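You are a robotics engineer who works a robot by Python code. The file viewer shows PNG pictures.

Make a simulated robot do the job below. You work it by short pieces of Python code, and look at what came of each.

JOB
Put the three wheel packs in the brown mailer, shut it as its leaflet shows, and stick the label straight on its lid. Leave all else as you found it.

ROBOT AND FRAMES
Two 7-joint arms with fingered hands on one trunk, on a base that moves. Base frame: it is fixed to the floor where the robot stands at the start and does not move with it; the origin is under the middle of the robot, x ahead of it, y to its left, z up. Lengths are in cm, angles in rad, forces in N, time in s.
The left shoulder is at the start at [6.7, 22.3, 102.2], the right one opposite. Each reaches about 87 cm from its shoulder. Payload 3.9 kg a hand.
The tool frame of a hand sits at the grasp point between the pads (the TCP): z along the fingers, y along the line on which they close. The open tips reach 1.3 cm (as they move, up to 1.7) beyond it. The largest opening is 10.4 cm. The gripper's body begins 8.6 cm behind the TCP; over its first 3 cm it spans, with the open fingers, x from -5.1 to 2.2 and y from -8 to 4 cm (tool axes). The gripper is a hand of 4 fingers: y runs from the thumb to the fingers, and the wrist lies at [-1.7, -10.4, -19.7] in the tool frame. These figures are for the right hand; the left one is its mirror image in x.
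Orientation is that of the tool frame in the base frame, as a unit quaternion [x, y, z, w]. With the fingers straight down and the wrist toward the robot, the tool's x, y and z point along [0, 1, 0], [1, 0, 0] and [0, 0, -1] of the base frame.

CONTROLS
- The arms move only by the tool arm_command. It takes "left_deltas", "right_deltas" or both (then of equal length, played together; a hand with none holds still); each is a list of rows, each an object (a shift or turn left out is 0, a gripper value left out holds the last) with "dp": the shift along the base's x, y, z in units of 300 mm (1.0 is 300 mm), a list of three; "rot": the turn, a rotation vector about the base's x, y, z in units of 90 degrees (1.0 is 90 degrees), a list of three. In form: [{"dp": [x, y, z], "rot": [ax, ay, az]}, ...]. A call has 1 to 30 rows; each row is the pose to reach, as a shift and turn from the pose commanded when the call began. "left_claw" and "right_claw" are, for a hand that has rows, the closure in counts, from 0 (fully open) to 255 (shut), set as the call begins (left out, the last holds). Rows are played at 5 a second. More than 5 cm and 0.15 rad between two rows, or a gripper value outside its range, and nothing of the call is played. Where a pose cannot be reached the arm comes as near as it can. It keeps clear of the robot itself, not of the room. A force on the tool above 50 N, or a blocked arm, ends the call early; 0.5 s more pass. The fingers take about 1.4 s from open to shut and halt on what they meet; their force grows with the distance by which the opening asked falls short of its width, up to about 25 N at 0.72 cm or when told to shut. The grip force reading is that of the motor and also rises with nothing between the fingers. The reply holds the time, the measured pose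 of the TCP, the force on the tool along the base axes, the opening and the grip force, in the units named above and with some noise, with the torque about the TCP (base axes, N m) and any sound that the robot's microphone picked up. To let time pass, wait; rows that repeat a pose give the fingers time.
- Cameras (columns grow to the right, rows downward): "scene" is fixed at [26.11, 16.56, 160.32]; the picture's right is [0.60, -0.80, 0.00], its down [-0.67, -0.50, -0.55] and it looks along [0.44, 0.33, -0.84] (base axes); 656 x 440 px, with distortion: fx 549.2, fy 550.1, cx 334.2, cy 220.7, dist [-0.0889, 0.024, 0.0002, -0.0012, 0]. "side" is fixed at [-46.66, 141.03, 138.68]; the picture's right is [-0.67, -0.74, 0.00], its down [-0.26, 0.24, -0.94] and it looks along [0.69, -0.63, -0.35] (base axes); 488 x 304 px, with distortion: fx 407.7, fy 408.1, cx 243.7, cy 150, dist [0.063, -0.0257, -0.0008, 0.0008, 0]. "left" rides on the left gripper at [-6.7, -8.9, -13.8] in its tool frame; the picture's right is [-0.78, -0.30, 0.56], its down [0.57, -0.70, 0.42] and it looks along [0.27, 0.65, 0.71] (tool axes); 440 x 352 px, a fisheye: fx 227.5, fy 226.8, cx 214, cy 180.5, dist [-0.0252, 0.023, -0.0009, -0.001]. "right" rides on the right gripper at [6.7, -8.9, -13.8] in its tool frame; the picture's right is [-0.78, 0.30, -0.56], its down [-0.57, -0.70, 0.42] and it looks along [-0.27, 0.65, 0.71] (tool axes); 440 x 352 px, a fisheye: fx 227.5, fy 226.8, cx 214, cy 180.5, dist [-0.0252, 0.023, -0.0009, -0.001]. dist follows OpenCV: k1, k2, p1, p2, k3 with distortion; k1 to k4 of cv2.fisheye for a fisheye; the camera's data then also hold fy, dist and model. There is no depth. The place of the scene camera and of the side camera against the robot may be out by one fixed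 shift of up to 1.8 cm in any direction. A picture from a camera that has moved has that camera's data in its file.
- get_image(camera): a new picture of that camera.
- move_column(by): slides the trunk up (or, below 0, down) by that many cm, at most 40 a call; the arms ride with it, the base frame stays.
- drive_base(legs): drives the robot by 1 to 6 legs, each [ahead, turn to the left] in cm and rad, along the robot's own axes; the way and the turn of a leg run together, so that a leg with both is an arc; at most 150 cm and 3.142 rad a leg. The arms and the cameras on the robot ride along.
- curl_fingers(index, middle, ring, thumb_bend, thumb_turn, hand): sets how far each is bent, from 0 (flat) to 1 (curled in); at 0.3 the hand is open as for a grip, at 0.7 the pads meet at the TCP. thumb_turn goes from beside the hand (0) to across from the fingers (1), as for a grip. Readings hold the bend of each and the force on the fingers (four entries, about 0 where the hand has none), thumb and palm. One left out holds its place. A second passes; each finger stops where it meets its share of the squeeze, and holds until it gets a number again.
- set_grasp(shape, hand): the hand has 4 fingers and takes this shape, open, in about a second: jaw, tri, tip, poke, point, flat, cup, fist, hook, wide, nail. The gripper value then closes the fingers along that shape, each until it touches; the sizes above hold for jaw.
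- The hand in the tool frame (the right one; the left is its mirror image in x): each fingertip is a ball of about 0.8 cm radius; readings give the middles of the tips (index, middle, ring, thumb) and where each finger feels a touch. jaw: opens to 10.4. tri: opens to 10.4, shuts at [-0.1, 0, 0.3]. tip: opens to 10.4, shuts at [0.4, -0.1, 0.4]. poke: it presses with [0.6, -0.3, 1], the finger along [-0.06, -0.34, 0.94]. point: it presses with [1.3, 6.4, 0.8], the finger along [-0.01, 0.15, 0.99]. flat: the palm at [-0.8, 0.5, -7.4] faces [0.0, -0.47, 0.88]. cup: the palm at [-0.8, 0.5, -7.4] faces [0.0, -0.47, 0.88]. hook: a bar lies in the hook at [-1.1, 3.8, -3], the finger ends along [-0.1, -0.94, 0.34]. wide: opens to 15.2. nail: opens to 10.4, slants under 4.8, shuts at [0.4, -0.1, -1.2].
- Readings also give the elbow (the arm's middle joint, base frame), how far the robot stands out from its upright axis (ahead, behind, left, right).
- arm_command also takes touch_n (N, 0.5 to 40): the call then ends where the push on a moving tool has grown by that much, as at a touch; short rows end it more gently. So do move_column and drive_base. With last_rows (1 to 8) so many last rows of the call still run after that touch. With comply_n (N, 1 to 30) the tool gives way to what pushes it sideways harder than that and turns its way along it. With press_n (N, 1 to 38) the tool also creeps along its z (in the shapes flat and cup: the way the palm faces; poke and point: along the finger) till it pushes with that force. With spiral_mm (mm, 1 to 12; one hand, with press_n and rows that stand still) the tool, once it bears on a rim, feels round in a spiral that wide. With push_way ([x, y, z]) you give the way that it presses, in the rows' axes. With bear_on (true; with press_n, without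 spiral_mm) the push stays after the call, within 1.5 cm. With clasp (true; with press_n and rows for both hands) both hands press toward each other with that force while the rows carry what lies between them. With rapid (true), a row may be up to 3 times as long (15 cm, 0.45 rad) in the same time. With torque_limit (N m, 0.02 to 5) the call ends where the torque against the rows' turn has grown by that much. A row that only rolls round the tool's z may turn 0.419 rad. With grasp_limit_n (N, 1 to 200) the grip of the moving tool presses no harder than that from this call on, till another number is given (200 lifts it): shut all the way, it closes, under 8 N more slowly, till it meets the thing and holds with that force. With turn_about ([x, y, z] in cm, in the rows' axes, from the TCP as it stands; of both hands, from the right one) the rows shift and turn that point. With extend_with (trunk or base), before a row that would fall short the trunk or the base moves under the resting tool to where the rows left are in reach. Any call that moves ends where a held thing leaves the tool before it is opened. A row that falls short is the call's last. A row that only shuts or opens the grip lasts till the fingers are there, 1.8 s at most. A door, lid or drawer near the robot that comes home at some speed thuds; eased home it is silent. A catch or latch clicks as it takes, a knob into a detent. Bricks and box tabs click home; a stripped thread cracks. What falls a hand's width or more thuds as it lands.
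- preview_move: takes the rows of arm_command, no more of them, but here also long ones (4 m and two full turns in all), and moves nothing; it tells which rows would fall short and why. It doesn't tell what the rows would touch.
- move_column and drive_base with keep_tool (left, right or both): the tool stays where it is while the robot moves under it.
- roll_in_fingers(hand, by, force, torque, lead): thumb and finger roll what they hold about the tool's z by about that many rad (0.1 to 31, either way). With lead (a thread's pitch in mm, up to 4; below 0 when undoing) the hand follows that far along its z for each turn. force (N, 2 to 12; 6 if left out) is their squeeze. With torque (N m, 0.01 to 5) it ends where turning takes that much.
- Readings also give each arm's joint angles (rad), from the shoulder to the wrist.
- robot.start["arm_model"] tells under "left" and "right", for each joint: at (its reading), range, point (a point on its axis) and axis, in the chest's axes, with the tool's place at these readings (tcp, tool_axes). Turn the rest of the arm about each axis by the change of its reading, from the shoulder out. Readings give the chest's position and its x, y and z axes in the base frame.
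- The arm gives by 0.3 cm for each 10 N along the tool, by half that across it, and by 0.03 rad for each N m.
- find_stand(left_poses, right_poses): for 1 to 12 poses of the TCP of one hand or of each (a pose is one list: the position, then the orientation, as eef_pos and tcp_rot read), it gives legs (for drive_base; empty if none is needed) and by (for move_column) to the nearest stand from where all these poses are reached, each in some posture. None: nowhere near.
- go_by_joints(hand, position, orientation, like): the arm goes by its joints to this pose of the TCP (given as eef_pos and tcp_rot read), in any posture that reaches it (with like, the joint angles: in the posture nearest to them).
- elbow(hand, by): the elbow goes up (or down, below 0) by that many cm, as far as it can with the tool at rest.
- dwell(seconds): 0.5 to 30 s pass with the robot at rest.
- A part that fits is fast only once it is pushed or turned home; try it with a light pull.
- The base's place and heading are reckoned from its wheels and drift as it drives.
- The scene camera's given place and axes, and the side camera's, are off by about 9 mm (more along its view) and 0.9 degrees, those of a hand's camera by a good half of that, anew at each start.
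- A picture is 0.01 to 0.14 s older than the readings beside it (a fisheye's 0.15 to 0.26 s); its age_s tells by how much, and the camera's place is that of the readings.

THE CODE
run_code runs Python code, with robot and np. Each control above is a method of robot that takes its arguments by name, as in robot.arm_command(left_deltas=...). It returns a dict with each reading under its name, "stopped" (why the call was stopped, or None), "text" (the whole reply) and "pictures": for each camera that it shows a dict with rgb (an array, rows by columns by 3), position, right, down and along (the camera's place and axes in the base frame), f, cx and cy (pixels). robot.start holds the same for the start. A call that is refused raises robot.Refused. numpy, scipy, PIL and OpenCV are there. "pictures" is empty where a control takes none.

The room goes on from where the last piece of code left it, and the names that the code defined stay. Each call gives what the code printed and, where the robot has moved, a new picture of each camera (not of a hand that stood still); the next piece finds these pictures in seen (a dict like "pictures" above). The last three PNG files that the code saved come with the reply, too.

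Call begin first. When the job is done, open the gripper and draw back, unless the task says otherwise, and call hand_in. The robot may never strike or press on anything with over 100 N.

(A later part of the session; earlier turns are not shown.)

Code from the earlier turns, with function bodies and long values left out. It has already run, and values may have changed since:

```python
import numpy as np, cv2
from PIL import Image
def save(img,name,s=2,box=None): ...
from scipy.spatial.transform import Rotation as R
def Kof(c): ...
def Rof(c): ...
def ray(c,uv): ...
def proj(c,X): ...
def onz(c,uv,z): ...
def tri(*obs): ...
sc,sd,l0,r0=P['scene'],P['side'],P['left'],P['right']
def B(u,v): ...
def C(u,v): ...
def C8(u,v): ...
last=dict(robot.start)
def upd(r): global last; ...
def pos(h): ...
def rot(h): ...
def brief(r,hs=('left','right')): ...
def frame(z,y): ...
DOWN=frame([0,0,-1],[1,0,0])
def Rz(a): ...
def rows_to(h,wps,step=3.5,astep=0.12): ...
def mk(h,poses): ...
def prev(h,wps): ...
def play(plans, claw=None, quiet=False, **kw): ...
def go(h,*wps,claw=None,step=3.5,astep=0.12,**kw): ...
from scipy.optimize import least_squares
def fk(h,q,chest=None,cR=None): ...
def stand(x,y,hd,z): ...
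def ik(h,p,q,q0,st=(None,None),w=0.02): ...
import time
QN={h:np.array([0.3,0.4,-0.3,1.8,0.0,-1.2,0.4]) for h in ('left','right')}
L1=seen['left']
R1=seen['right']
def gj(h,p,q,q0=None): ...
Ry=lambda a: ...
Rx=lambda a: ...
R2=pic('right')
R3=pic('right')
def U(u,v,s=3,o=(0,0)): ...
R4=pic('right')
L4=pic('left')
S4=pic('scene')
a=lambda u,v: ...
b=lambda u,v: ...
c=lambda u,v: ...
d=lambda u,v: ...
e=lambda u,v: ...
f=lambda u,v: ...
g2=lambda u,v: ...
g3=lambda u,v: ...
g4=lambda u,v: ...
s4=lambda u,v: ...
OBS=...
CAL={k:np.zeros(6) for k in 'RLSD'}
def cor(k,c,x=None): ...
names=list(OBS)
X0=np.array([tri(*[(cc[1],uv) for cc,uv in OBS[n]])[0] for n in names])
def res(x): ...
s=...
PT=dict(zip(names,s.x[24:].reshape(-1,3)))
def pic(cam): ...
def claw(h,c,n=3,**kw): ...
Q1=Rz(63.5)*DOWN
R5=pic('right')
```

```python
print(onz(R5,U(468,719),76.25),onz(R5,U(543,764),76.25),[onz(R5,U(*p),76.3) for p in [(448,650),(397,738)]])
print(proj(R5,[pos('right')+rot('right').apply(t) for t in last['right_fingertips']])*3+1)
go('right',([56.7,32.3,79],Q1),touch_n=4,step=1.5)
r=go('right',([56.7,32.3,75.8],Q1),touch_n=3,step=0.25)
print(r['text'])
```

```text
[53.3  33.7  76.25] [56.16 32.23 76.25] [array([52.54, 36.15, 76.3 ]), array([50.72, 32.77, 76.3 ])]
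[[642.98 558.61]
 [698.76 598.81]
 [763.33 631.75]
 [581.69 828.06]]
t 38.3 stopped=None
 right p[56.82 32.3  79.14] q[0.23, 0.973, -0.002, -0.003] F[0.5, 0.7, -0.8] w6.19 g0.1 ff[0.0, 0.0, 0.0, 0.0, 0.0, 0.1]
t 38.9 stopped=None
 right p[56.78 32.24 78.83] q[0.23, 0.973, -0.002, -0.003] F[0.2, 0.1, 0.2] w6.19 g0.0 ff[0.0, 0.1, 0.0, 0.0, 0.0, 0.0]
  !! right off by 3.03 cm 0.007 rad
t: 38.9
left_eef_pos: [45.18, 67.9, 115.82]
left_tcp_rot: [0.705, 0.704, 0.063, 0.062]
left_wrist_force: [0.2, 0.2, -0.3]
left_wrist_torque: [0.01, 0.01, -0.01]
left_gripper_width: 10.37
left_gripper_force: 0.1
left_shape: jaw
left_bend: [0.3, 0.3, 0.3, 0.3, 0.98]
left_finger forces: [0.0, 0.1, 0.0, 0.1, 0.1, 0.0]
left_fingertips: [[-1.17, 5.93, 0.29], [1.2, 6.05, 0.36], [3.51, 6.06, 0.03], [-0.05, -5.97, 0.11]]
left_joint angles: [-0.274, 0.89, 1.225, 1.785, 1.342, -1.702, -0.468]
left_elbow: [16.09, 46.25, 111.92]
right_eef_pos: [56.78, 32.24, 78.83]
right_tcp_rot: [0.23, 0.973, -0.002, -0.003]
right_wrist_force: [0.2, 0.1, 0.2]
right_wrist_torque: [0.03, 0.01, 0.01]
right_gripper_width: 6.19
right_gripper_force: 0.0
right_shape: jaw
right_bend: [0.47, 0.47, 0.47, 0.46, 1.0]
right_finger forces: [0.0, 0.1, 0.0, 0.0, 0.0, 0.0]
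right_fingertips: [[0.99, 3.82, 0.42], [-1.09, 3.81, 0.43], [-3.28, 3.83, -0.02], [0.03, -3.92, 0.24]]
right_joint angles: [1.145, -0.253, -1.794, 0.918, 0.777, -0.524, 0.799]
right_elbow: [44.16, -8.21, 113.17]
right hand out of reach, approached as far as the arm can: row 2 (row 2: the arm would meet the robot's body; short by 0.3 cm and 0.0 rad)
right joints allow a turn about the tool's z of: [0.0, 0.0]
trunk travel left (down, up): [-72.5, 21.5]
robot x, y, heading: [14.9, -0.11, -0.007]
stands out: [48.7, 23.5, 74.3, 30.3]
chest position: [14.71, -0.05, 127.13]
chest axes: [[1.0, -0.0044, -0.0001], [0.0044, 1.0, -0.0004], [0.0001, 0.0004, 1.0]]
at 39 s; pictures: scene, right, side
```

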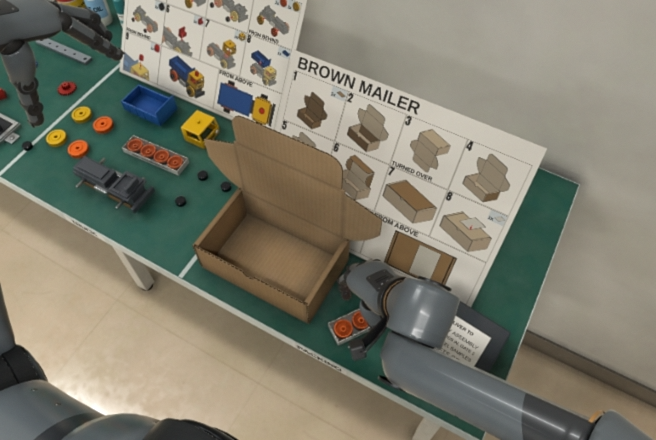

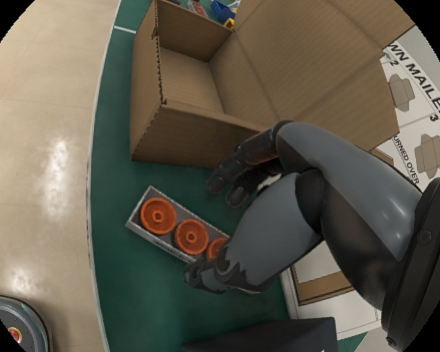

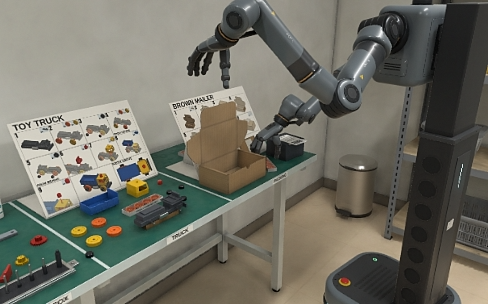

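```python
r=upd(robot.move_column(by=-10,keep_tool='right'));brief(r);print(r['right_joint angles'])
def notes(r):
    for l in r['text'].split('\n'):
        if not (l.startswith(('left_','right_','t:','trunk travel','robot x','stands out','chest '))): print('   >',l)
r=go('right',([56.5,32.2,75.8],Q1),touch_n=3,step=0.25);notes(r)
```

```text
t 41.1 stopped=None
 left p[ 44.98  67.95 105.86] q[0.705, 0.704, 0.063, 0.062] F[0.4, 0.6, -0.3] w10.37 g0.0 ff[0.0, 0.1, 0.0, 0.0, 0.0, 0.1]
 right p[56.76 32.36 79.03] q[0.229, 0.973, -0.003, -0.002] F[0.7, -0.2, 0.6] w6.19 g0.1 ff[0.1, 0.1, 0.0, 0.0, 0.0, 0.1]
[1.323, -0.08, -1.646, 1.269, 0.82, -0.719, 0.852]
t 44.2 stopped=stopped in row 13 (right hand): the force on the tool changed by as much as was asked; the commanded pose now lies on the row's line, as far along as the tool got
 right p[56.47 32.23 76.3 ] q[0.229, 0.973, 0.001, 0.0] F[-0.4, -0.8, 0.1] w6.30 g0.1 ff[0.0, 0.2, 0.1, 0.0, 0.1, 0.0]
  !! right off by 0.50 cm 0.002 rad
   > right joints allow a turn about the tool's z of: [0.524, -0.349]
   > stopped in row 13 (right hand): the force on the tool changed by as much as was asked; the commanded pose now lies on the row's line, as far along as the tool got
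at 44 s; pictures: scene, right, left, side
```

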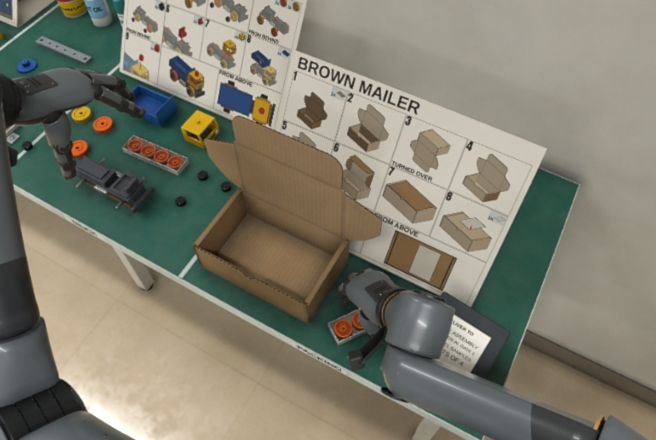

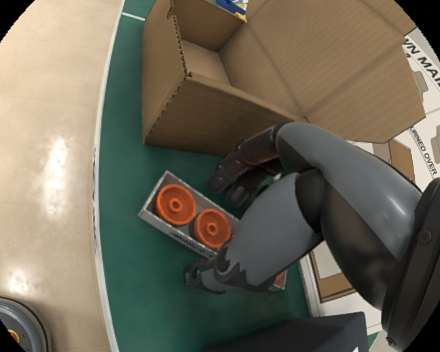

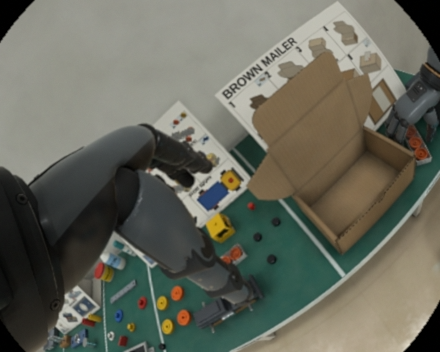

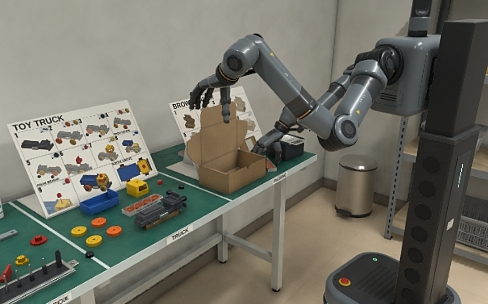

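```python
go('right',([56.47,32.23,76.4],Q1),quiet=True)
r=claw('right',255,n=5,grasp_limit_n=10);brief(r,['right']);notes(r);print(r['right_fingertips'])
r=go('right',([55.5,32.2,82],Q1),step=1.0);notes(r);print(r['right_fingertips'])
R6=pic('right');save(R6,'a.png',4,(100,120,330,330))
```

```text
t 46.9 stopped=None
 right p[56.5  32.1  76.34] q[0.229, 0.973, 0.001, 0.0] F[0.1, 1.1, 0.3] w3.18 g10.8 ff[6.1, 2.0, 1.5, 0.0, 9.7, 0.0]
   > right joints allow a turn about the tool's z of: [0.524, -0.349]
[[0.89, 2.09, 0.45], [-1.11, 2.2, 0.24], [-3.14, 2.03, 0.14], [-0.01, -2.77, 0.27]]
t 48.6 stopped=None
 right p[55.48 32.13 82.27] q[0.229, 0.974, -0.002, -0.002] F[0.8, -0.8, -0.5] w3.18 g10.3 ff[6.2, 2.2, 1.6, 0.0, 9.9, 0.0]
   > right joints allow a turn about the tool's z of: [0.698, -0.349]
[[0.89, 2.09, 0.45], [-1.11, 2.2, 0.24], [-3.14, 2.03, 0.14], [-0.01, -2.77, 0.27]]
at 49 s; pictures: scene, right, side, a.png
```

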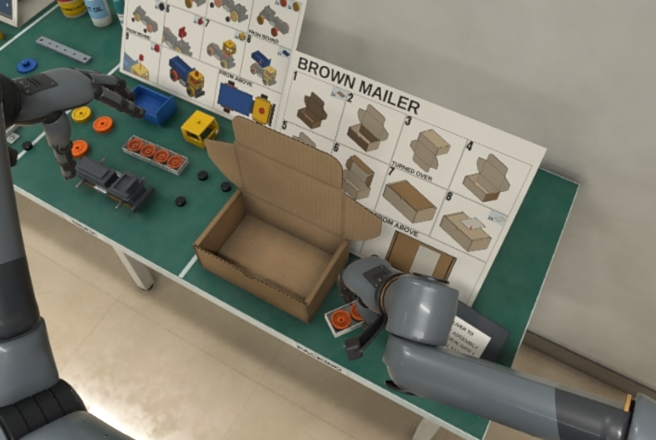

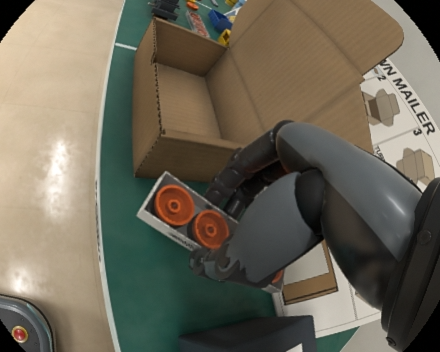

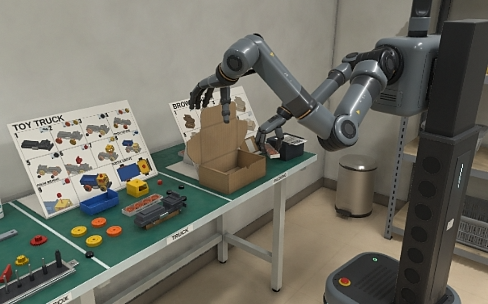

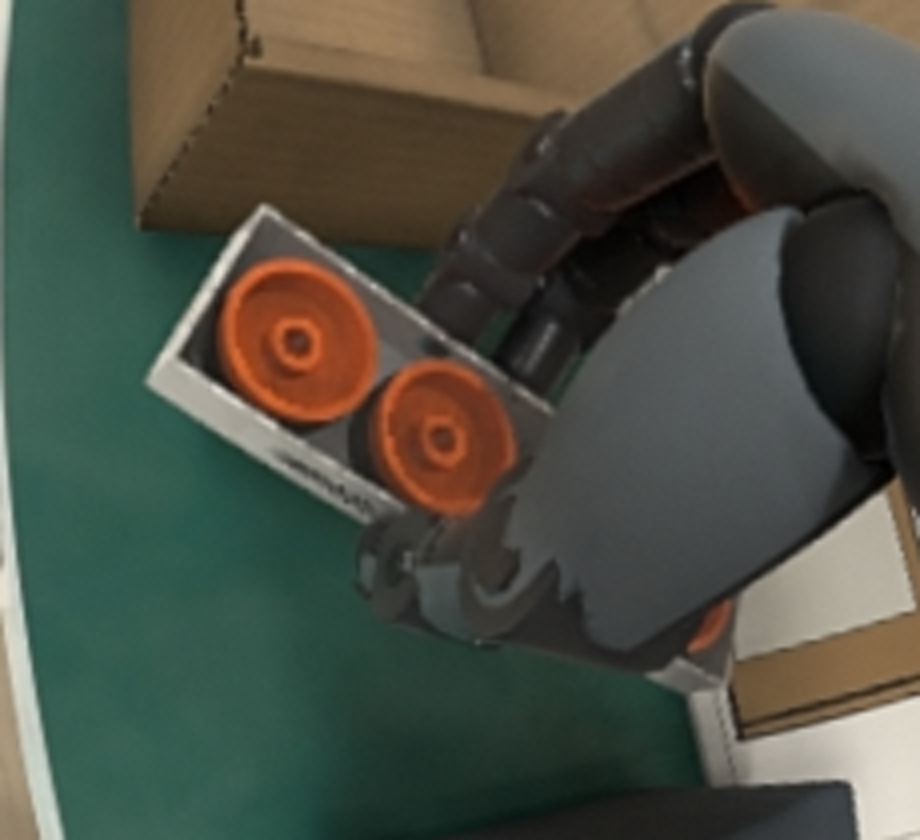

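```python
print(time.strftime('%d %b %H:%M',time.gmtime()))
go('right',([52,28,90],Q1),([50,15,100],Rz(50)*DOWN),([54,0,101],Rz(25)*DOWN),step=2.5)
r=upd(robot.move_column(by=12))
gj('left',[55,32,114],Rz(-10)*Ry(-15)*DOWN)
brief(last);print(last['stands out'],last['chest position'])
```

```text
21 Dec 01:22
t 52.8 stopped=None
 right p[ 53.96   0.09 100.81] q[0.537, 0.843, -0.001, -0.001] F[-0.1, -0.2, -0.1] w3.08 g9.9 ff[5.9, 2.1, 1.5, 0.0, 9.7, 0.1]
ik [ 0.16  0.26  0.54  2.46  0.78 -1.96 -0.1 ] 4.4 0.176
Traceback (most recent call last):
  File "code18", line 5, in <module>
    gj('left',[55,32,114],Rz(-10)*Ry(-15)*DOWN)
    ~~^^^^^^^^^^^^^^^^^^^^^^^^^^^^^^^^^^^^^^^^^
  File "code7", line 5, in gj
    r=upd(robot.go_by_joints(hand=h,position=[float(a) for a in p],orientation=q.as_quat().tolist(),like=j.tolist()));brief(r,[h]);print(r[h+'_joint angles'],r[h+'_elbow']);return r
          ~~~~~~~~~~~~~~~~~~^^^^^^^^^^^^^^^^^^^^^^^^^^^^^^^^^^^^^^^^^^^^^^^^^^^^^^^^^^^^^^^^^^^^^^^^^^^^^^^^^^^^^^^^
Refused: it found no way there; nothing moved
at 55 s; pictures: scene, right, left, side
```

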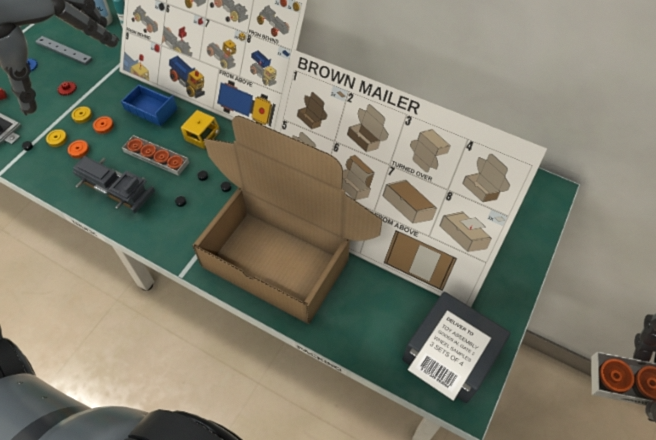

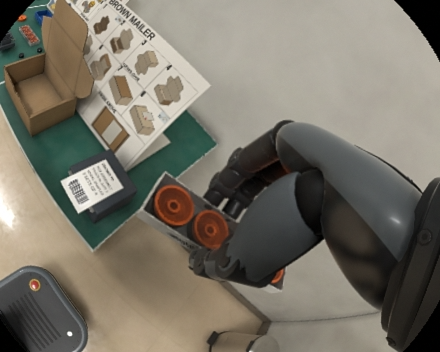

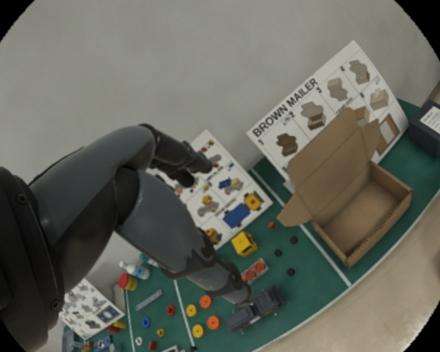

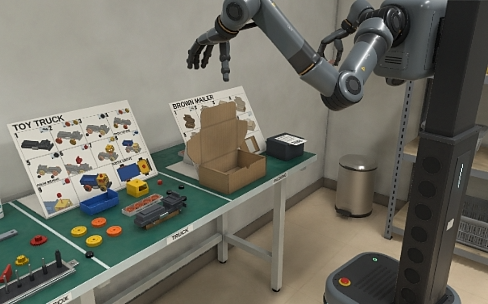

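```python
gj('left',[66,35,116],Rz(0)*Ry(-20)*DOWN)
r=upd(robot.drive_base(legs=[[-8,0]]));print(r['robot x, y, heading'],r['stands out'])
def drive_to(x,y,hd,rev=False):
    x0,y0,h0=last['robot x, y, heading'];a=np.arctan2(y-y0,x-x0);d=np.hypot(x-x0,y-y0)
    if rev: a+=np.pi;d=-d
    w=lambda t:(t+np.pi)%(2*np.pi)-np.pi
    r=upd(robot.drive_base(legs=[[0,w(a-h0)],[d,0],[0,w(np.radians(hd)-a)]]));print(r['stopped'],r['robot x, y, heading']);notes(r);return r
drive_to(6.8,43.3,8.5);brief(last)
```

```text
ik [ 0.08  0.46  0.28  2.42  0.47 -1.53  0.19] 0.0 0.0
t 56.8 stopped=None
 left p[ 66.11  35.1  115.93] q[0.696, 0.697, 0.124, 0.121] F[0.5, 0.5, 0.6] w10.38 g0.1 ff[0.1, 0.1, 0.0, 0.0, 0.0, 0.0]
[-0.393, 1.314, 0.346, 2.426, 0.724, -0.946, 0.827] [18.17, 50.58, 123.11]
[7.17, 0.12, -0.007] [58.2, 23.5, 58.0, 36.6]
None [6.28, 42.82, 0.143]
t 68.5 stopped=None
 left p[ 51.96  85.24 115.96] q[0.644, 0.746, 0.131, 0.113] F[-0.6, 0.2, 0.2] w10.38 g0.0 ff[0.0, 0.0, 0.1, 0.1, 0.1, 0.1]
 right p[ 44.88  48.97 112.97] q[0.474, 0.88, 0.002, 0.001] F[-0.6, -0.4, -0.8] w2.99 g10.0 ff[5.1, 2.6, 1.4, 0.1, 9.2, 0.0]
at 68 s; pictures: scene, right, left, side
```

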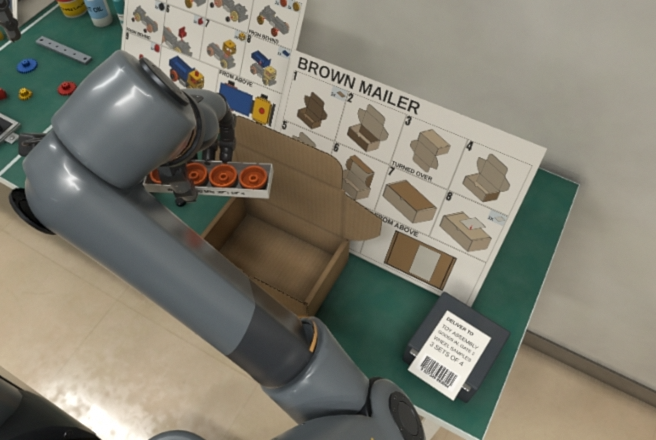

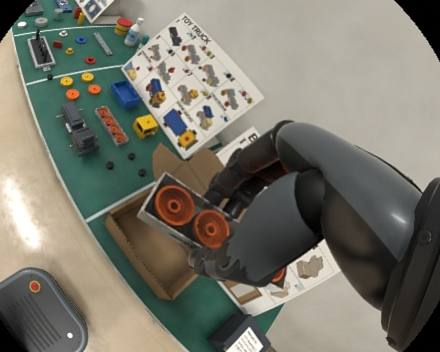

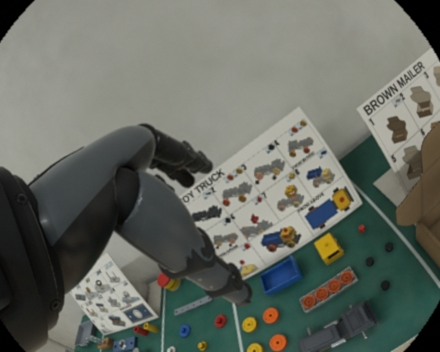

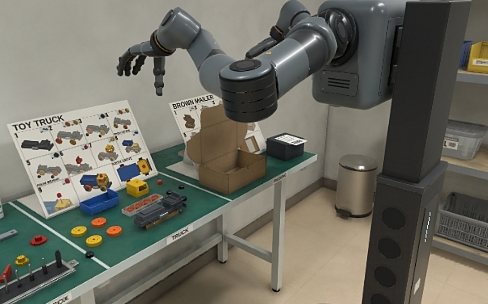

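```python
Q0=Rz(8.5)*DOWN
r=go('right',([50,48,100],Q0),([52,51,92],Q0),step=2.5);notes(r);print(r['right_fingertips'],r['right_joint angles'],r['right_elbow'])
r=go('left',([50,78,104],Rz(0)*DOWN));notes(r)
def over(c,name,pts,s=3,box=None,lines=()):
    img=c['rgb'];o=(0,0)
    if box: img=img[box[1]:box[3],box[0]:box[2]];o=box[:2]
    im=cv2.resize(np.ascontiguousarray(img),None,fx=s,fy=s,interpolation=cv2.INTER_CUBIC)
    T=lambda p:tuple(int(round(v)) for v in np.clip((proj(c,p)[0]-o+.5)*s-.5,-9999,9999))
    for n,p in (pts.items() if isinstance(pts,dict) else enumerate(pts)):
        if (np.array(p)-c['position'])@c['along']<0: continue
        cv2.drawMarker(im,T(p),(255,0,255),cv2.MARKER_CROSS,9,1);cv2.putText(im,str(n),tuple(np.array(T(p))+5),0,0.4,(255,255,0),1)
    for L in lines:
        for p,q in zip(L[:-1],L[1:]):
            p,q=np.array(p),np.array(q)
            for t in np.arange(0,1,.125): cv2.line(im,T(p+(q-p)*t),T(p+(q-p)*(t+.125)),(0,255,255),1)
    Image.fromarray(im).save(name)
R7=pic('right');L7=pic('left');over(R7,'a.png',PT);over(L7,'b.png',PT)
```

```text
t 71.0 stopped=None
 right p[52.02 51.   91.91] q[0.654, 0.756, 0.001, -0.001] F[-0.1, 0.2, 0.3] w3.13 g10.2 ff[6.0, 2.1, 1.1, 0.0, 9.4, 0.1]
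   > right joints allow a turn about the tool's z of: [0.873, -4.538]
[[0.89, 2.09, 0.45], [-1.08, 2.11, 0.23], [-3.07, 2.08, 0.05], [-0.01, -2.77, 0.27]] [0.365, 0.374, -1.056, 1.974, -0.101, -1.548, 1.196] [29.85, 16.41, 103.56]
t 72.4 stopped=None
 left p[ 50.01  77.98 104.01] q[0.708, 0.707, -0.002, -0.002] F[0.1, -0.6, -0.2] w10.38 g0.0 ff[0.0, 0.1, 0.1, 0.0, 0.1, 0.1]
   > left joints allow a turn about the tool's z of: [3.84, -1.92]
at 72 s; pictures: scene, right, left, side, a.png, b.png
```

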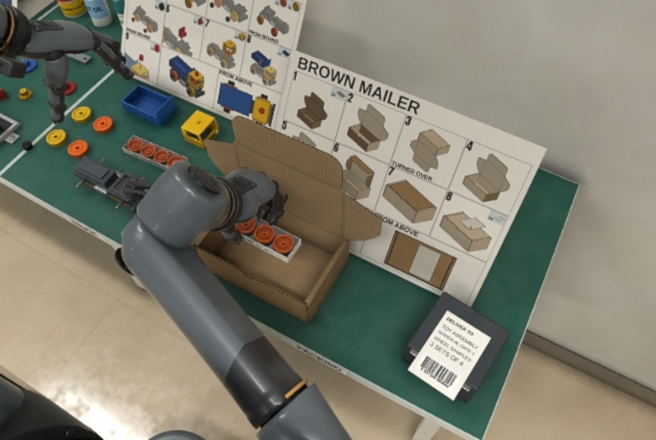

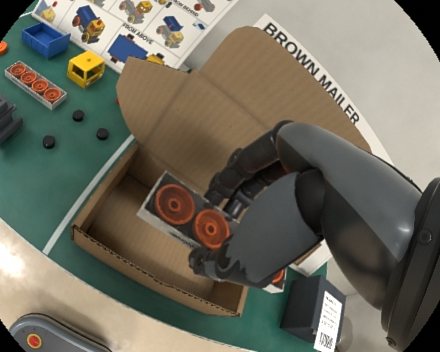

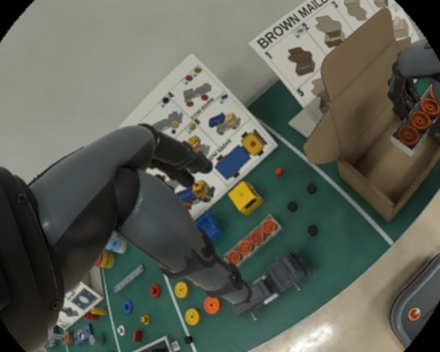

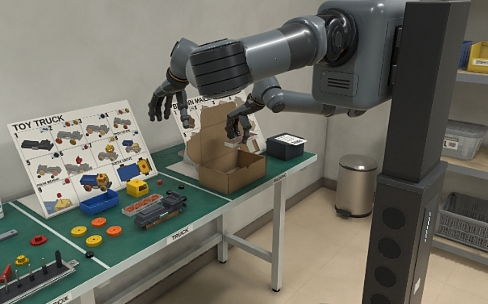

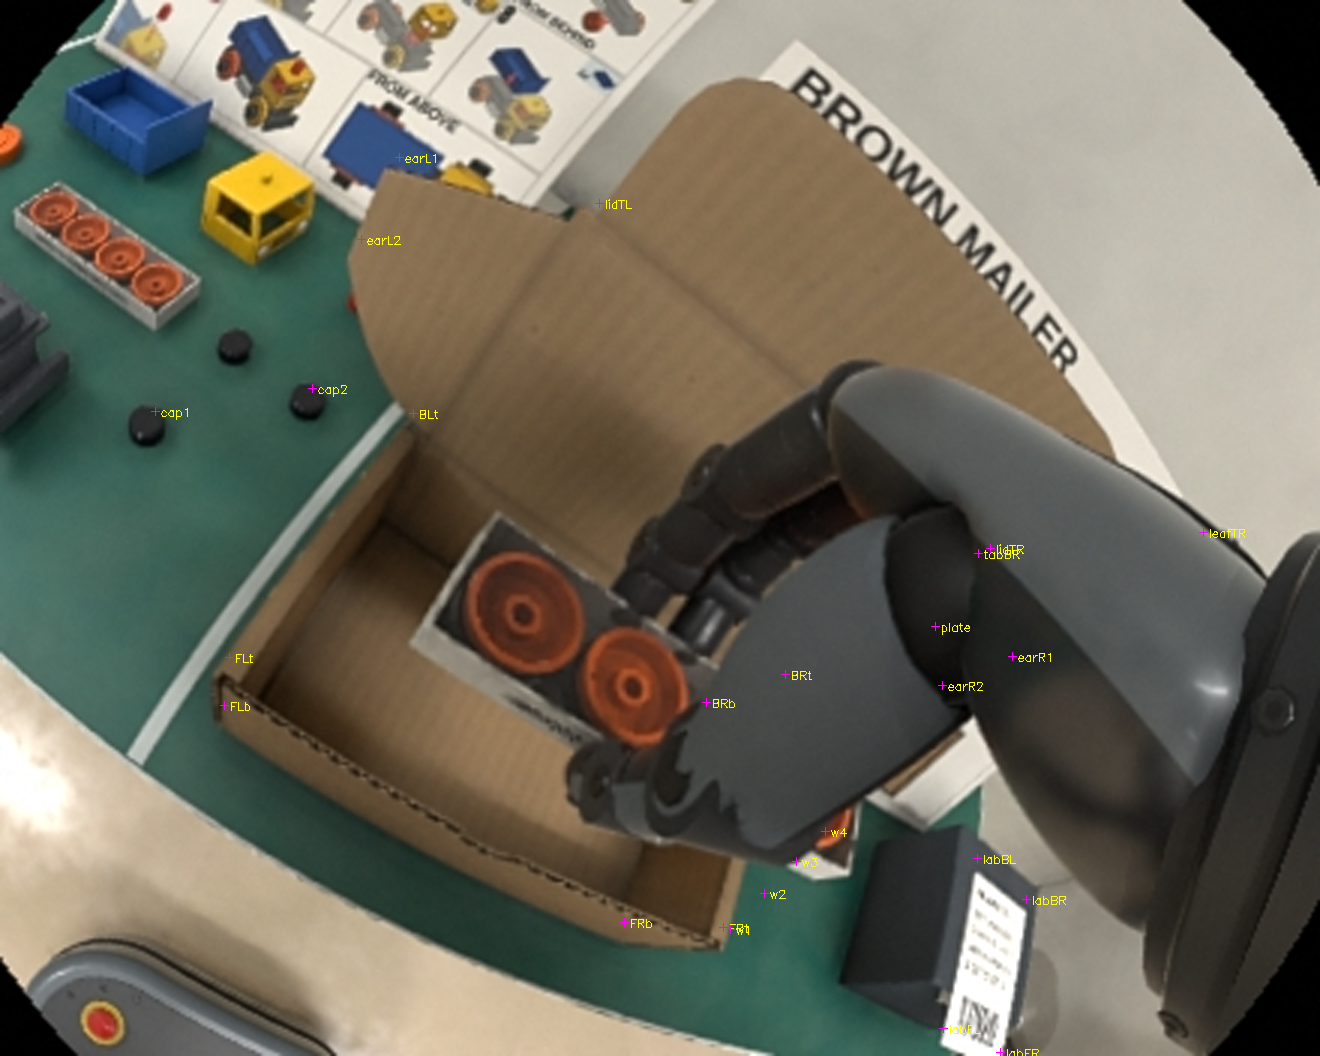

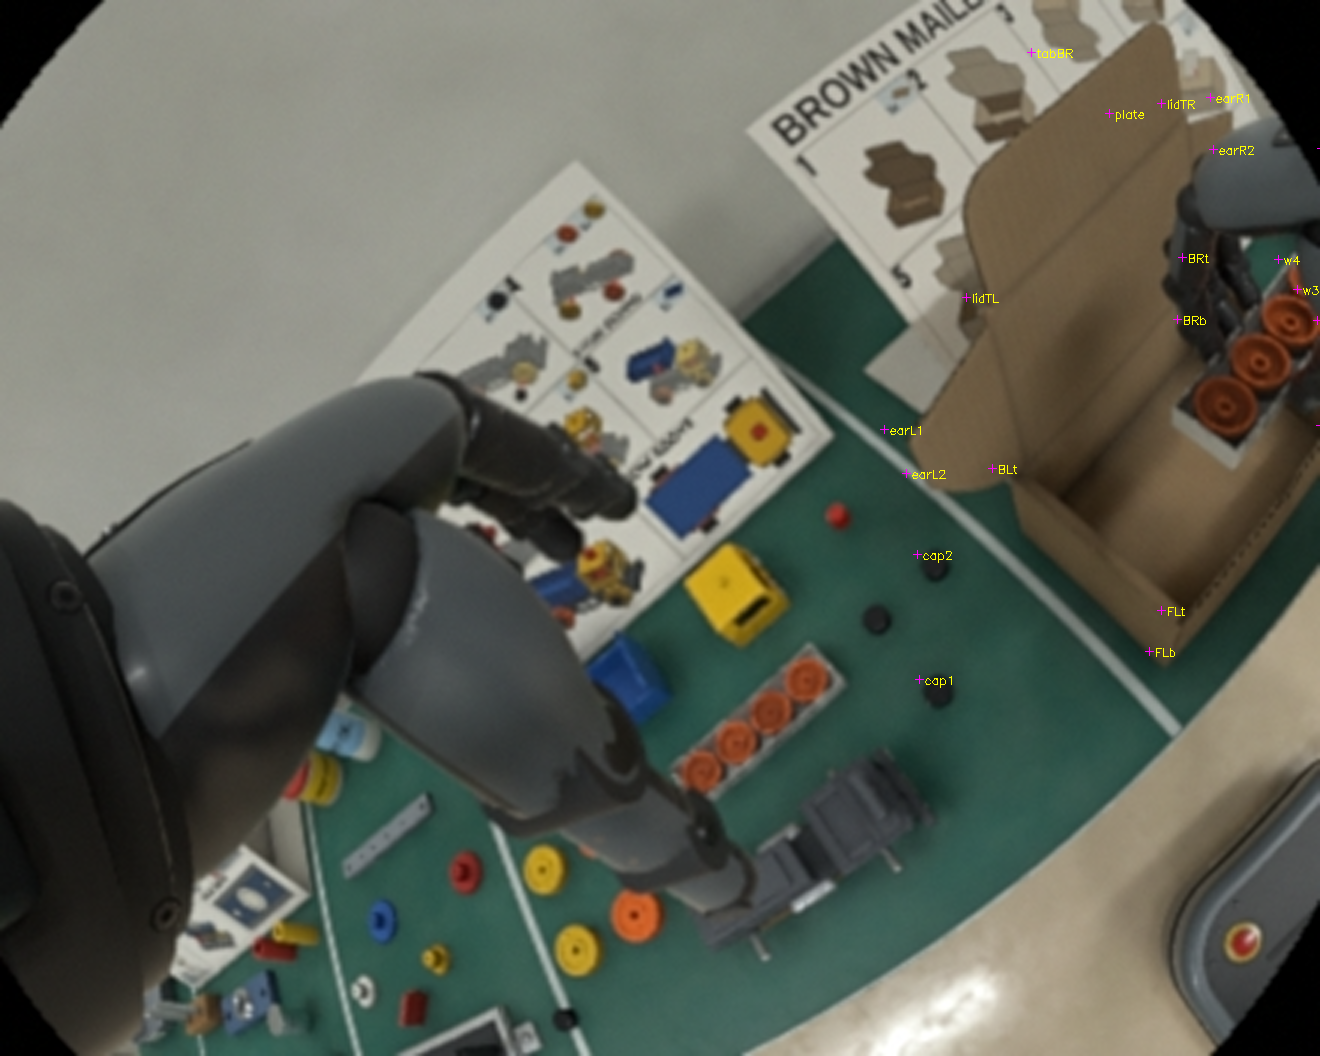

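```python
RW=[-8.45,None];RW[1]=-Rz(-8.45).apply([52.14,6.92,0])
OW=[RW[0],RW[1].copy()]
def tf(T,p): return Rz(T[0]).apply(p)+T[1]
def tfc(T,c):
    o=dict(c);o['position']=tf(T,c['position'])
    for k in ('right','down','along'): o[k]=Rz(T[0]).apply(c[k])
    return o
PW={n:tf(RW,p) for n,p in PT.items()}
for n in PW: print(n,PW[n],end='; ')
KEY={'right':'R','left':'L','scene':'S','side':'D'}
def rawpic(cam):
    r=robot.get_image(camera=cam);upd(r);return cor(KEY[cam],r['pictures'][cam])
def W(cam,c): return tfc(OW if cam in('left','right') else RW,c)
def pic(cam):
    c=rawpic(cam);o=W(cam,c);o['raw']=c;return o
def register(obs):
    # obs: (raw camera, uv, point in W)
    def f(x): return np.concatenate([proj(tfc((x[0],np.array([x[1],x[2],0])),c),p)[0]-uv for c,uv,p in obs])
    s=least_squares(f,[OW[0],OW[1][0],OW[1][1]],loss='soft_l1')
    print('reg',s.x,'was',OW,'res',s.fun.round(1));OW[0]=s.x[0];OW[1]=np.array([s.x[1],s.x[2],0])
register([(R7,U(*uv),PW[n]) for n,uv in dict(FLt=(214,678),FRt=(722,950),earL1=(385,168),earL2=(347,258),cap1=(146,424),labBL=(976,873),labFL=(941,1043),lidTL=(585,212)).items()]+
         [(L7,U(*uv),PW[n]) for n,uv in dict(FLt=(1177,628),FLb=(1165,665),earL1=(909,445),earL2=(925,485),cap1=(938,692),BLt=(1010,483)).items()])
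def pos(h): return tf(OW,np.array(last[h+'_eef_pos'],float))
def rot(h): return Rz(OW[0])*R.from_quat(last[h+'_tcp_rot'])
def mk(h,poses):
    p0,q0=pos(h),rot(h);I=Rz(-OW[0])
    return [{'dp':(I.apply(p-p0)/30).tolist(),'rot':(I.apply((q*q0.inv()).as_rotvec())/(np.pi/2)).tolist()} for p,q in poses]
def chestW(): return tf(OW,last['chest position']),Rz(OW[0]).as_matrix()@np.array(last['chest axes']).T
def tips(h): return pos(h)+rot(h).apply(last[h+'_fingertips'])
def brief(r,hs=('left','right')):
    s='t %.1f stopped=%s'%(r['t'],r['stopped'])
    for h in hs:
        M=rot(h).as_matrix()
        s+='\n %s p%s z%s y%s F%s w%.2f g%.1f ff%s'%(h,pos(h),M[:,2],M[:,1],Rz(OW[0]).apply(r[h+'_wrist_force']).round(1),r[h+'_gripper_width'],r[h+'_gripper_force'],r[h+'_finger forces'])
    print(s)
def gj(h,p,q,q0=None):
    j,e,ea=ik(h,np.array(p,float),q,QN[h] if q0 is None else q0,chestW());print('ik',j,round(e,2),round(ea,3))
    I=Rz(-OW[0])
    r=upd(robot.go_by_joints(hand=h,position=I.apply(np.array(p,float)-OW[1]).tolist(),orientation=(I*q).as_quat().tolist(),like=j.tolist()));brief(r,[h]);print(r[h+'_joint angles'],tf(OW,r[h+'_elbow']));return r
def baseW():
    x,y,h=last['robot x, y, heading'];p=tf(OW,[x,y,0]);return p[0],p[1],np.degrees(h)+OW[0]
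def drive_to(x,y,hd,rev=False):
    x0,y0,h0=baseW();h0=np.radians(h0);a=np.arctan2(y-y0,x-x0);d=np.hypot(x-x0,y-y0)
    if rev: a+=np.pi;d=-d
    w=lambda t:float((t+np.pi)%(2*np.pi)-np.pi)
    r=upd(robot.drive_base(legs=[[0,w(a-h0)],[float(d),0],[0,w(np.radians(hd)-a)]]));print(r['stopped'],baseW());notes(r);return r
brief(last);print(baseW())
R7w=W('right',R7);L7w=W('left',L7);S7=pic('scene')
print('pack wheels',tri((R7w,U(522,614)),(L7w,U(1224,405))),tri((R7w,U(633,688)),(L7w,U(1258,361))))
print('pack2',[tri((R7w,U(*p)),(L7w,U(*q))) for p,q in [((54,210),(702,773)),((86,233),(736,743)),((119,257),(771,711)),((157,284),(807,679))]])
```

```text
FRt [ 3.8  31.87 82.43]; FRb [ 3.9  32.11 75.06]; FLt [ 3.82 53.48 82.84]; FLb [ 3.75 53.57 75.69]; BRb [17.39 31.79 75.93]; BLt [17.18 53.59 82.33]; BRt [17.02 31.82 82.56]; lidTL [17.06 51.96 95.59]; lidTR [17.02 33.28 95.65]; earR1 [17.01 26.63 92.72]; earR2 [17.03 26.58 88.61]; earL1 [17.19 58.69 92.68]; earL2 [17.15 58.77 88.74]; w1 [ 5.39 26.44 76.3 ]; w2 [ 8.14 24.6  76.18]; w3 [10.85 22.69 76.19]; w4 [13.52 20.75 76.23]; cap1 [13.16 65.31 75.65]; cap2 [19.82 59.78 75.99]; labFL [ 1.98 14.14 82.63]; labFR [ 1.03  6.63 82.63]; labBL [13.25 12.73 82.7 ]; labBR [12.28  5.16 82.66]; tabFR [ 0.01  0.   75.02]; tabBR [54.51  0.01 74.96]; leafTR [ 33.7    9.48 101.52]; plate [37.7   9.4  75.51]; reg [ -8.69 -51.65   1.18] was [-8.45, array([-52.59,   0.82,  -0.  ])] res [-0.1  3.1 -1.1  0.3 -1.6  0.3 -1.1 -1.5 -1.8  1.1  0.2 -0.2  0.2  0.4  1.   1.6  0.5 -1.7 -0.7 -0.8 -2.3 -1.4 -1.  -0.2 -2.1 -0.3 -1.3 -1.7]
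t 72.4 stopped=None
 left p[  9.57  70.71 104.01] z[-0.01  0.   -1.  ] y[ 0.99 -0.15 -0.01] F[ 0.  -0.6 -0.2] w10.38 g0.0 ff[0.0, 0.1, 0.1, 0.0, 0.1, 0.1]
 right p[ 7.47 43.75 91.83] z[ 0.  0. -1.] y[ 1.   -0.01  0.  ] F[-0.5 -0.4 -1.1] w3.13 g10.0 ff[6.1, 2.2, 1.3, 0.0, 9.4, 0.1]
(np.float64(-38.971617142320525), np.float64(42.56131152244324), np.float64(-0.49221407890255264))
pack wheels (array([ 6.98, 47.51, 92.2 ]), [0.11, 0.11]) (array([ 6.9 , 44.31, 92.18]), [0.12, 0.12])
pack2 [(array([19.27, 80.81, 76.69]), [0.27, 0.27]), (array([19.41, 77.55, 76.68]), [0.25, 0.25]), (array([19.41, 74.22, 76.89]), [0.19, 0.19]), (array([19.51, 70.95, 76.85]), [0.22, 0.22])]
at 72 s; pictures: none, as the robot has not moved
```

```python
r=go('right',([10.9,43.75,86],DOWN),step=1.5,touch_n=2.5);notes(r)
r=go('right',([10.9,43.75,79],DOWN),step=0.5,touch_n=2.5);notes(r)
R8=pic('right');save(R8,'a.png',3);S8=pic('scene');save(S8,'b.png',4,(150,100,420,350));save(pic('left'),'c.png',5,(260,0,440,240))
```

```text
t 75.6 stopped=None
 right p[10.98 43.97 86.02] z[-0.  0. -1.] y[ 1.  0. -0.] F[ 0.3 -0.2 -1.5] w3.08 g9.8 ff[5.5, 1.7, 1.6, 0.0, 9.1, 0.1]
   > right joints allow a turn about the tool's z of: [1.047, -4.189]
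t 79.0 stopped=None
 right p[10.95 43.62 79.05] z[ 0.01 -0.01 -1.  ] y[1.   0.   0.01] F[-0.2 -0.2 -0.2] w3.08 g9.8 ff[6.0, 2.0, 0.7, 0.0, 8.9, 0.0]
   > right joints allow a turn about the tool's z of: [0.873, -1.222]
at 79 s; pictures: scene, right, side, a.png, b.png, c.png
```

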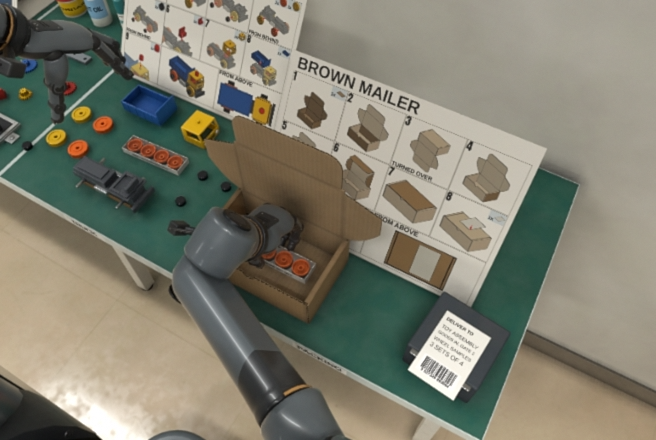

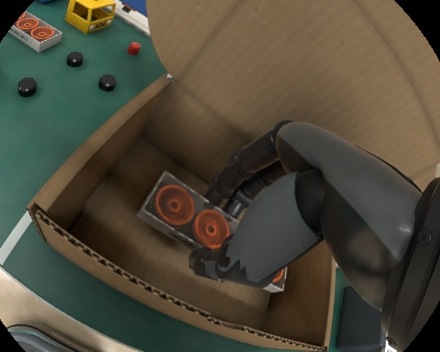

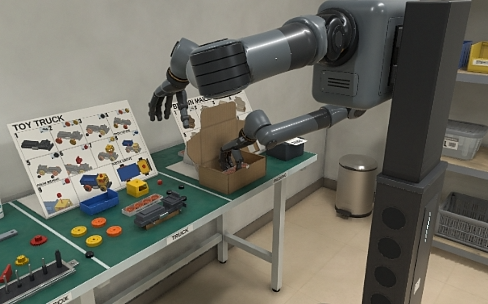

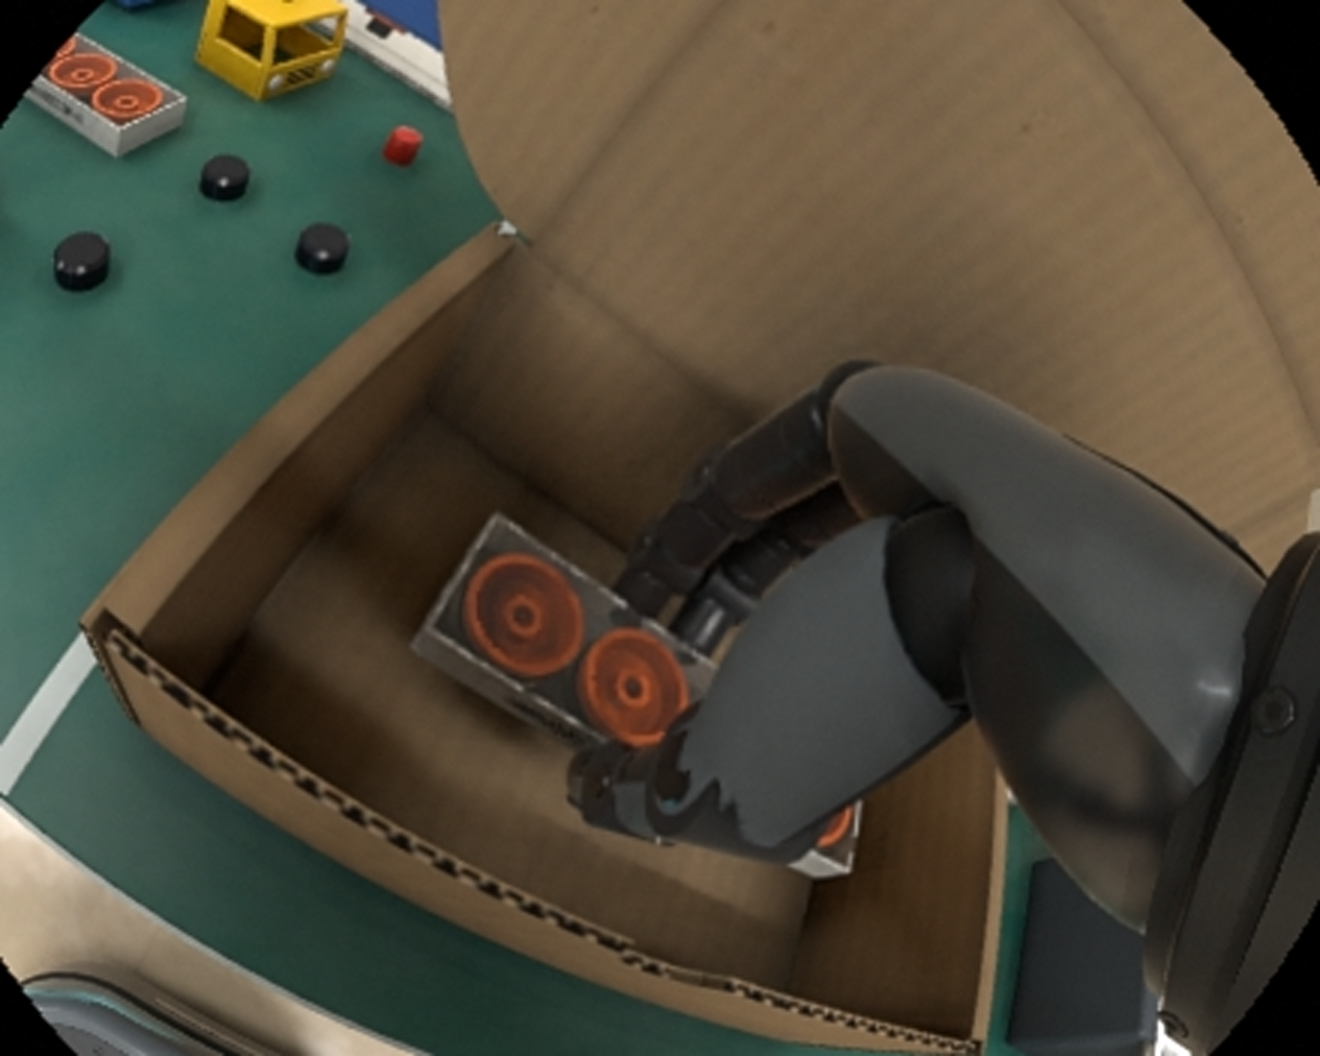

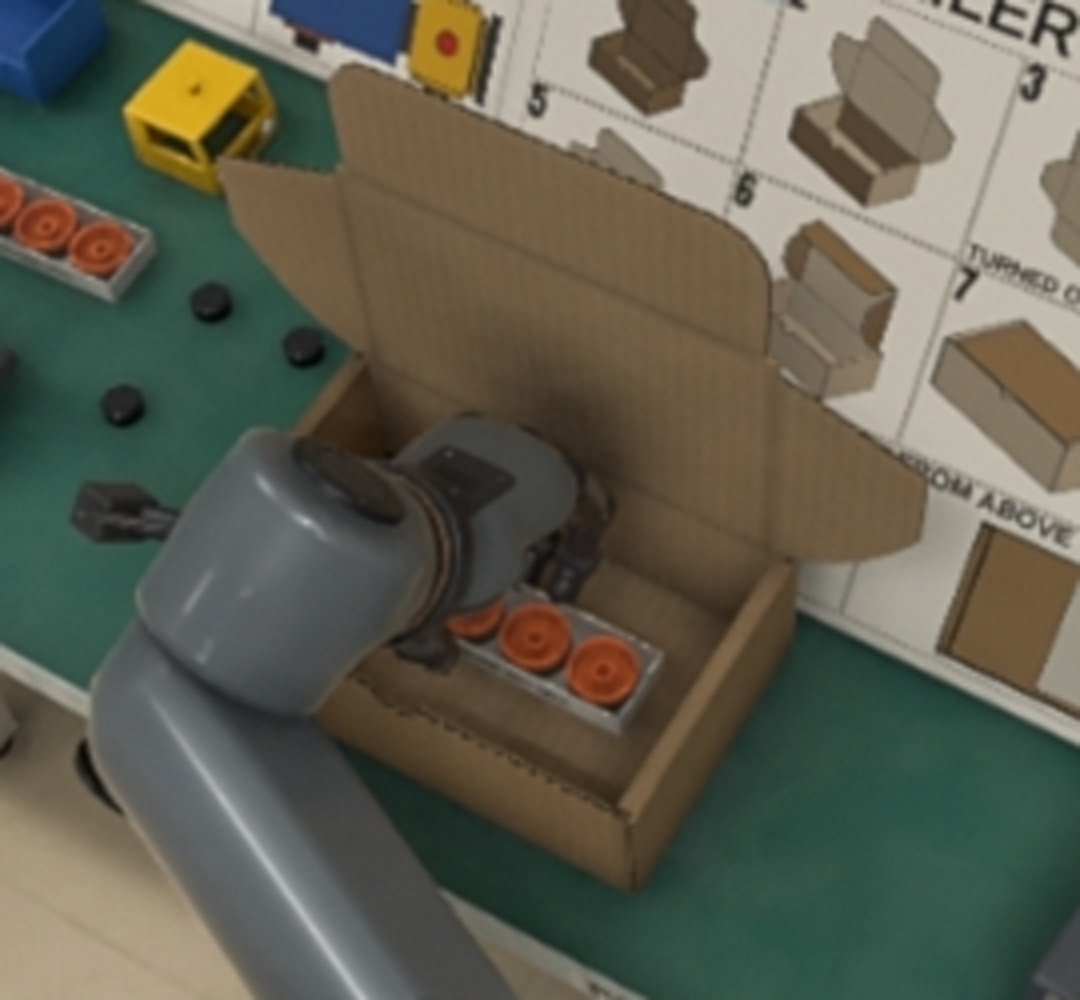

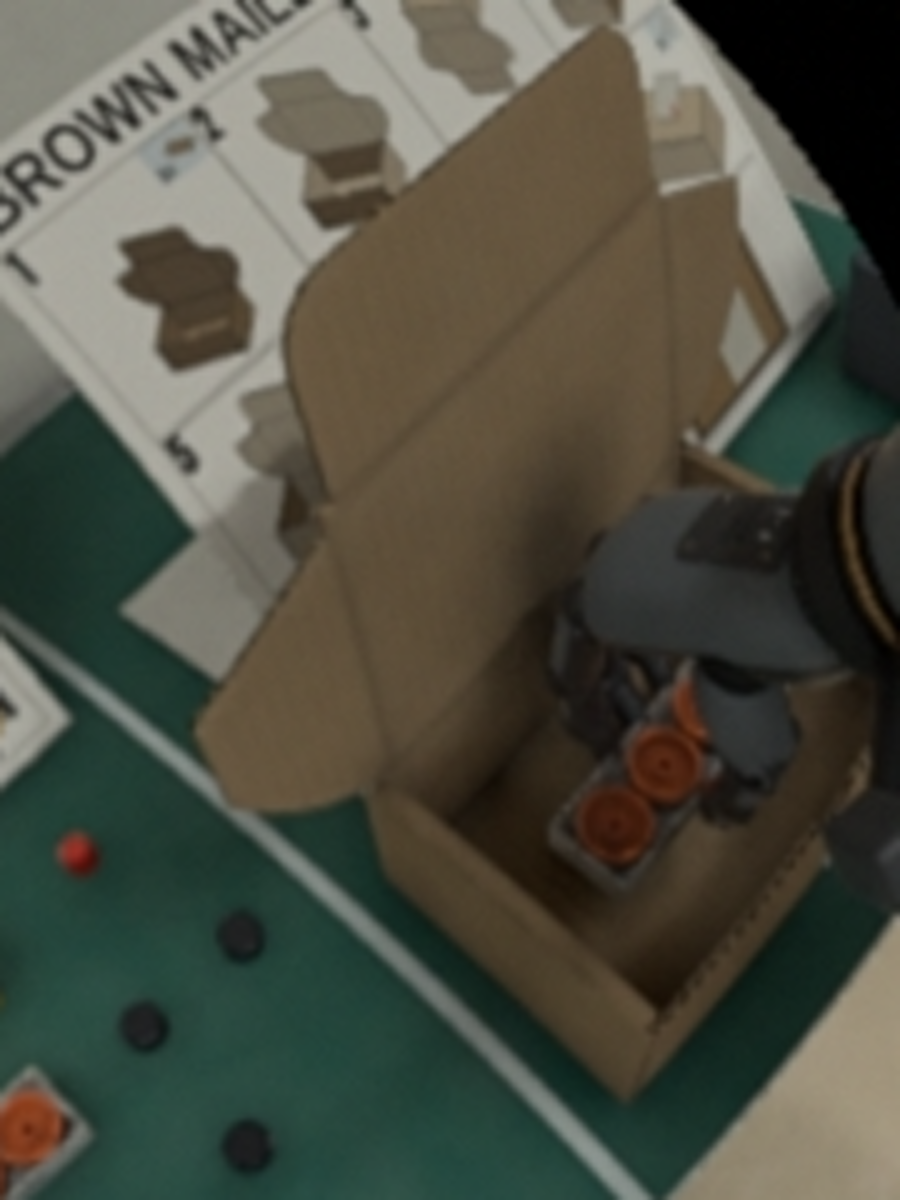

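```python
r=go('right',([11.7,43.7,78],DOWN),([11.7,43.7,76.2],DOWN),step=0.25,touch_n=2.5);notes(r)
r=claw('right',140,n=4);brief(r,['right'])
r=go('right',([11.3,43.7,80.0],DOWN),step=0.6);notes(r)
R8=pic('right');save(R8,'a.png',3);S8=pic('scene');save(S8,'b.png',4,(150,100,420,350))
```

```text
t 82.5 stopped=stopped in row 14 (right hand): the force on the tool changed by as much as was asked; the commanded pose now lies on the row's line, as far along as the tool got
 right p[11.67 43.74 76.62] z[-0.01 -0.   -1.  ] y[ 1.    0.   -0.01] F[ 1.   0.2 -0.1] w3.08 g9.8 ff[6.5, 2.1, 0.7, 0.0, 8.9, 0.0]
   > right joints allow a turn about the tool's z of: [0.873, -1.222]
   > stopped in row 14 (right hand): the force on the tool changed by as much as was asked; the commanded pose now lies on the row's line, as far along as the tool got
t 84.5 stopped=None
 right p[11.65 43.7  76.66] z[-0.01 -0.   -1.  ] y[ 1.    0.   -0.01] F[-0.  -0.1 -0.1] w4.70 g0.1 ff[0.4, 0.0, 0.0, 0.0, 0.0, 0.0]
t 86.2 stopped=None
 right p[11.31 43.66 80.04] z[ 0.  0. -1.] y[ 1.   -0.01  0.  ] F[ 0.6  0.  -0.3] w4.75 g0.1 ff[0.0, 0.1, 0.0, 0.1, 0.1, 0.0]
   > right joints allow a turn about the tool's z of: [0.873, -1.396]
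at 86 s; pictures: scene, right, side, a.png, b.png
```

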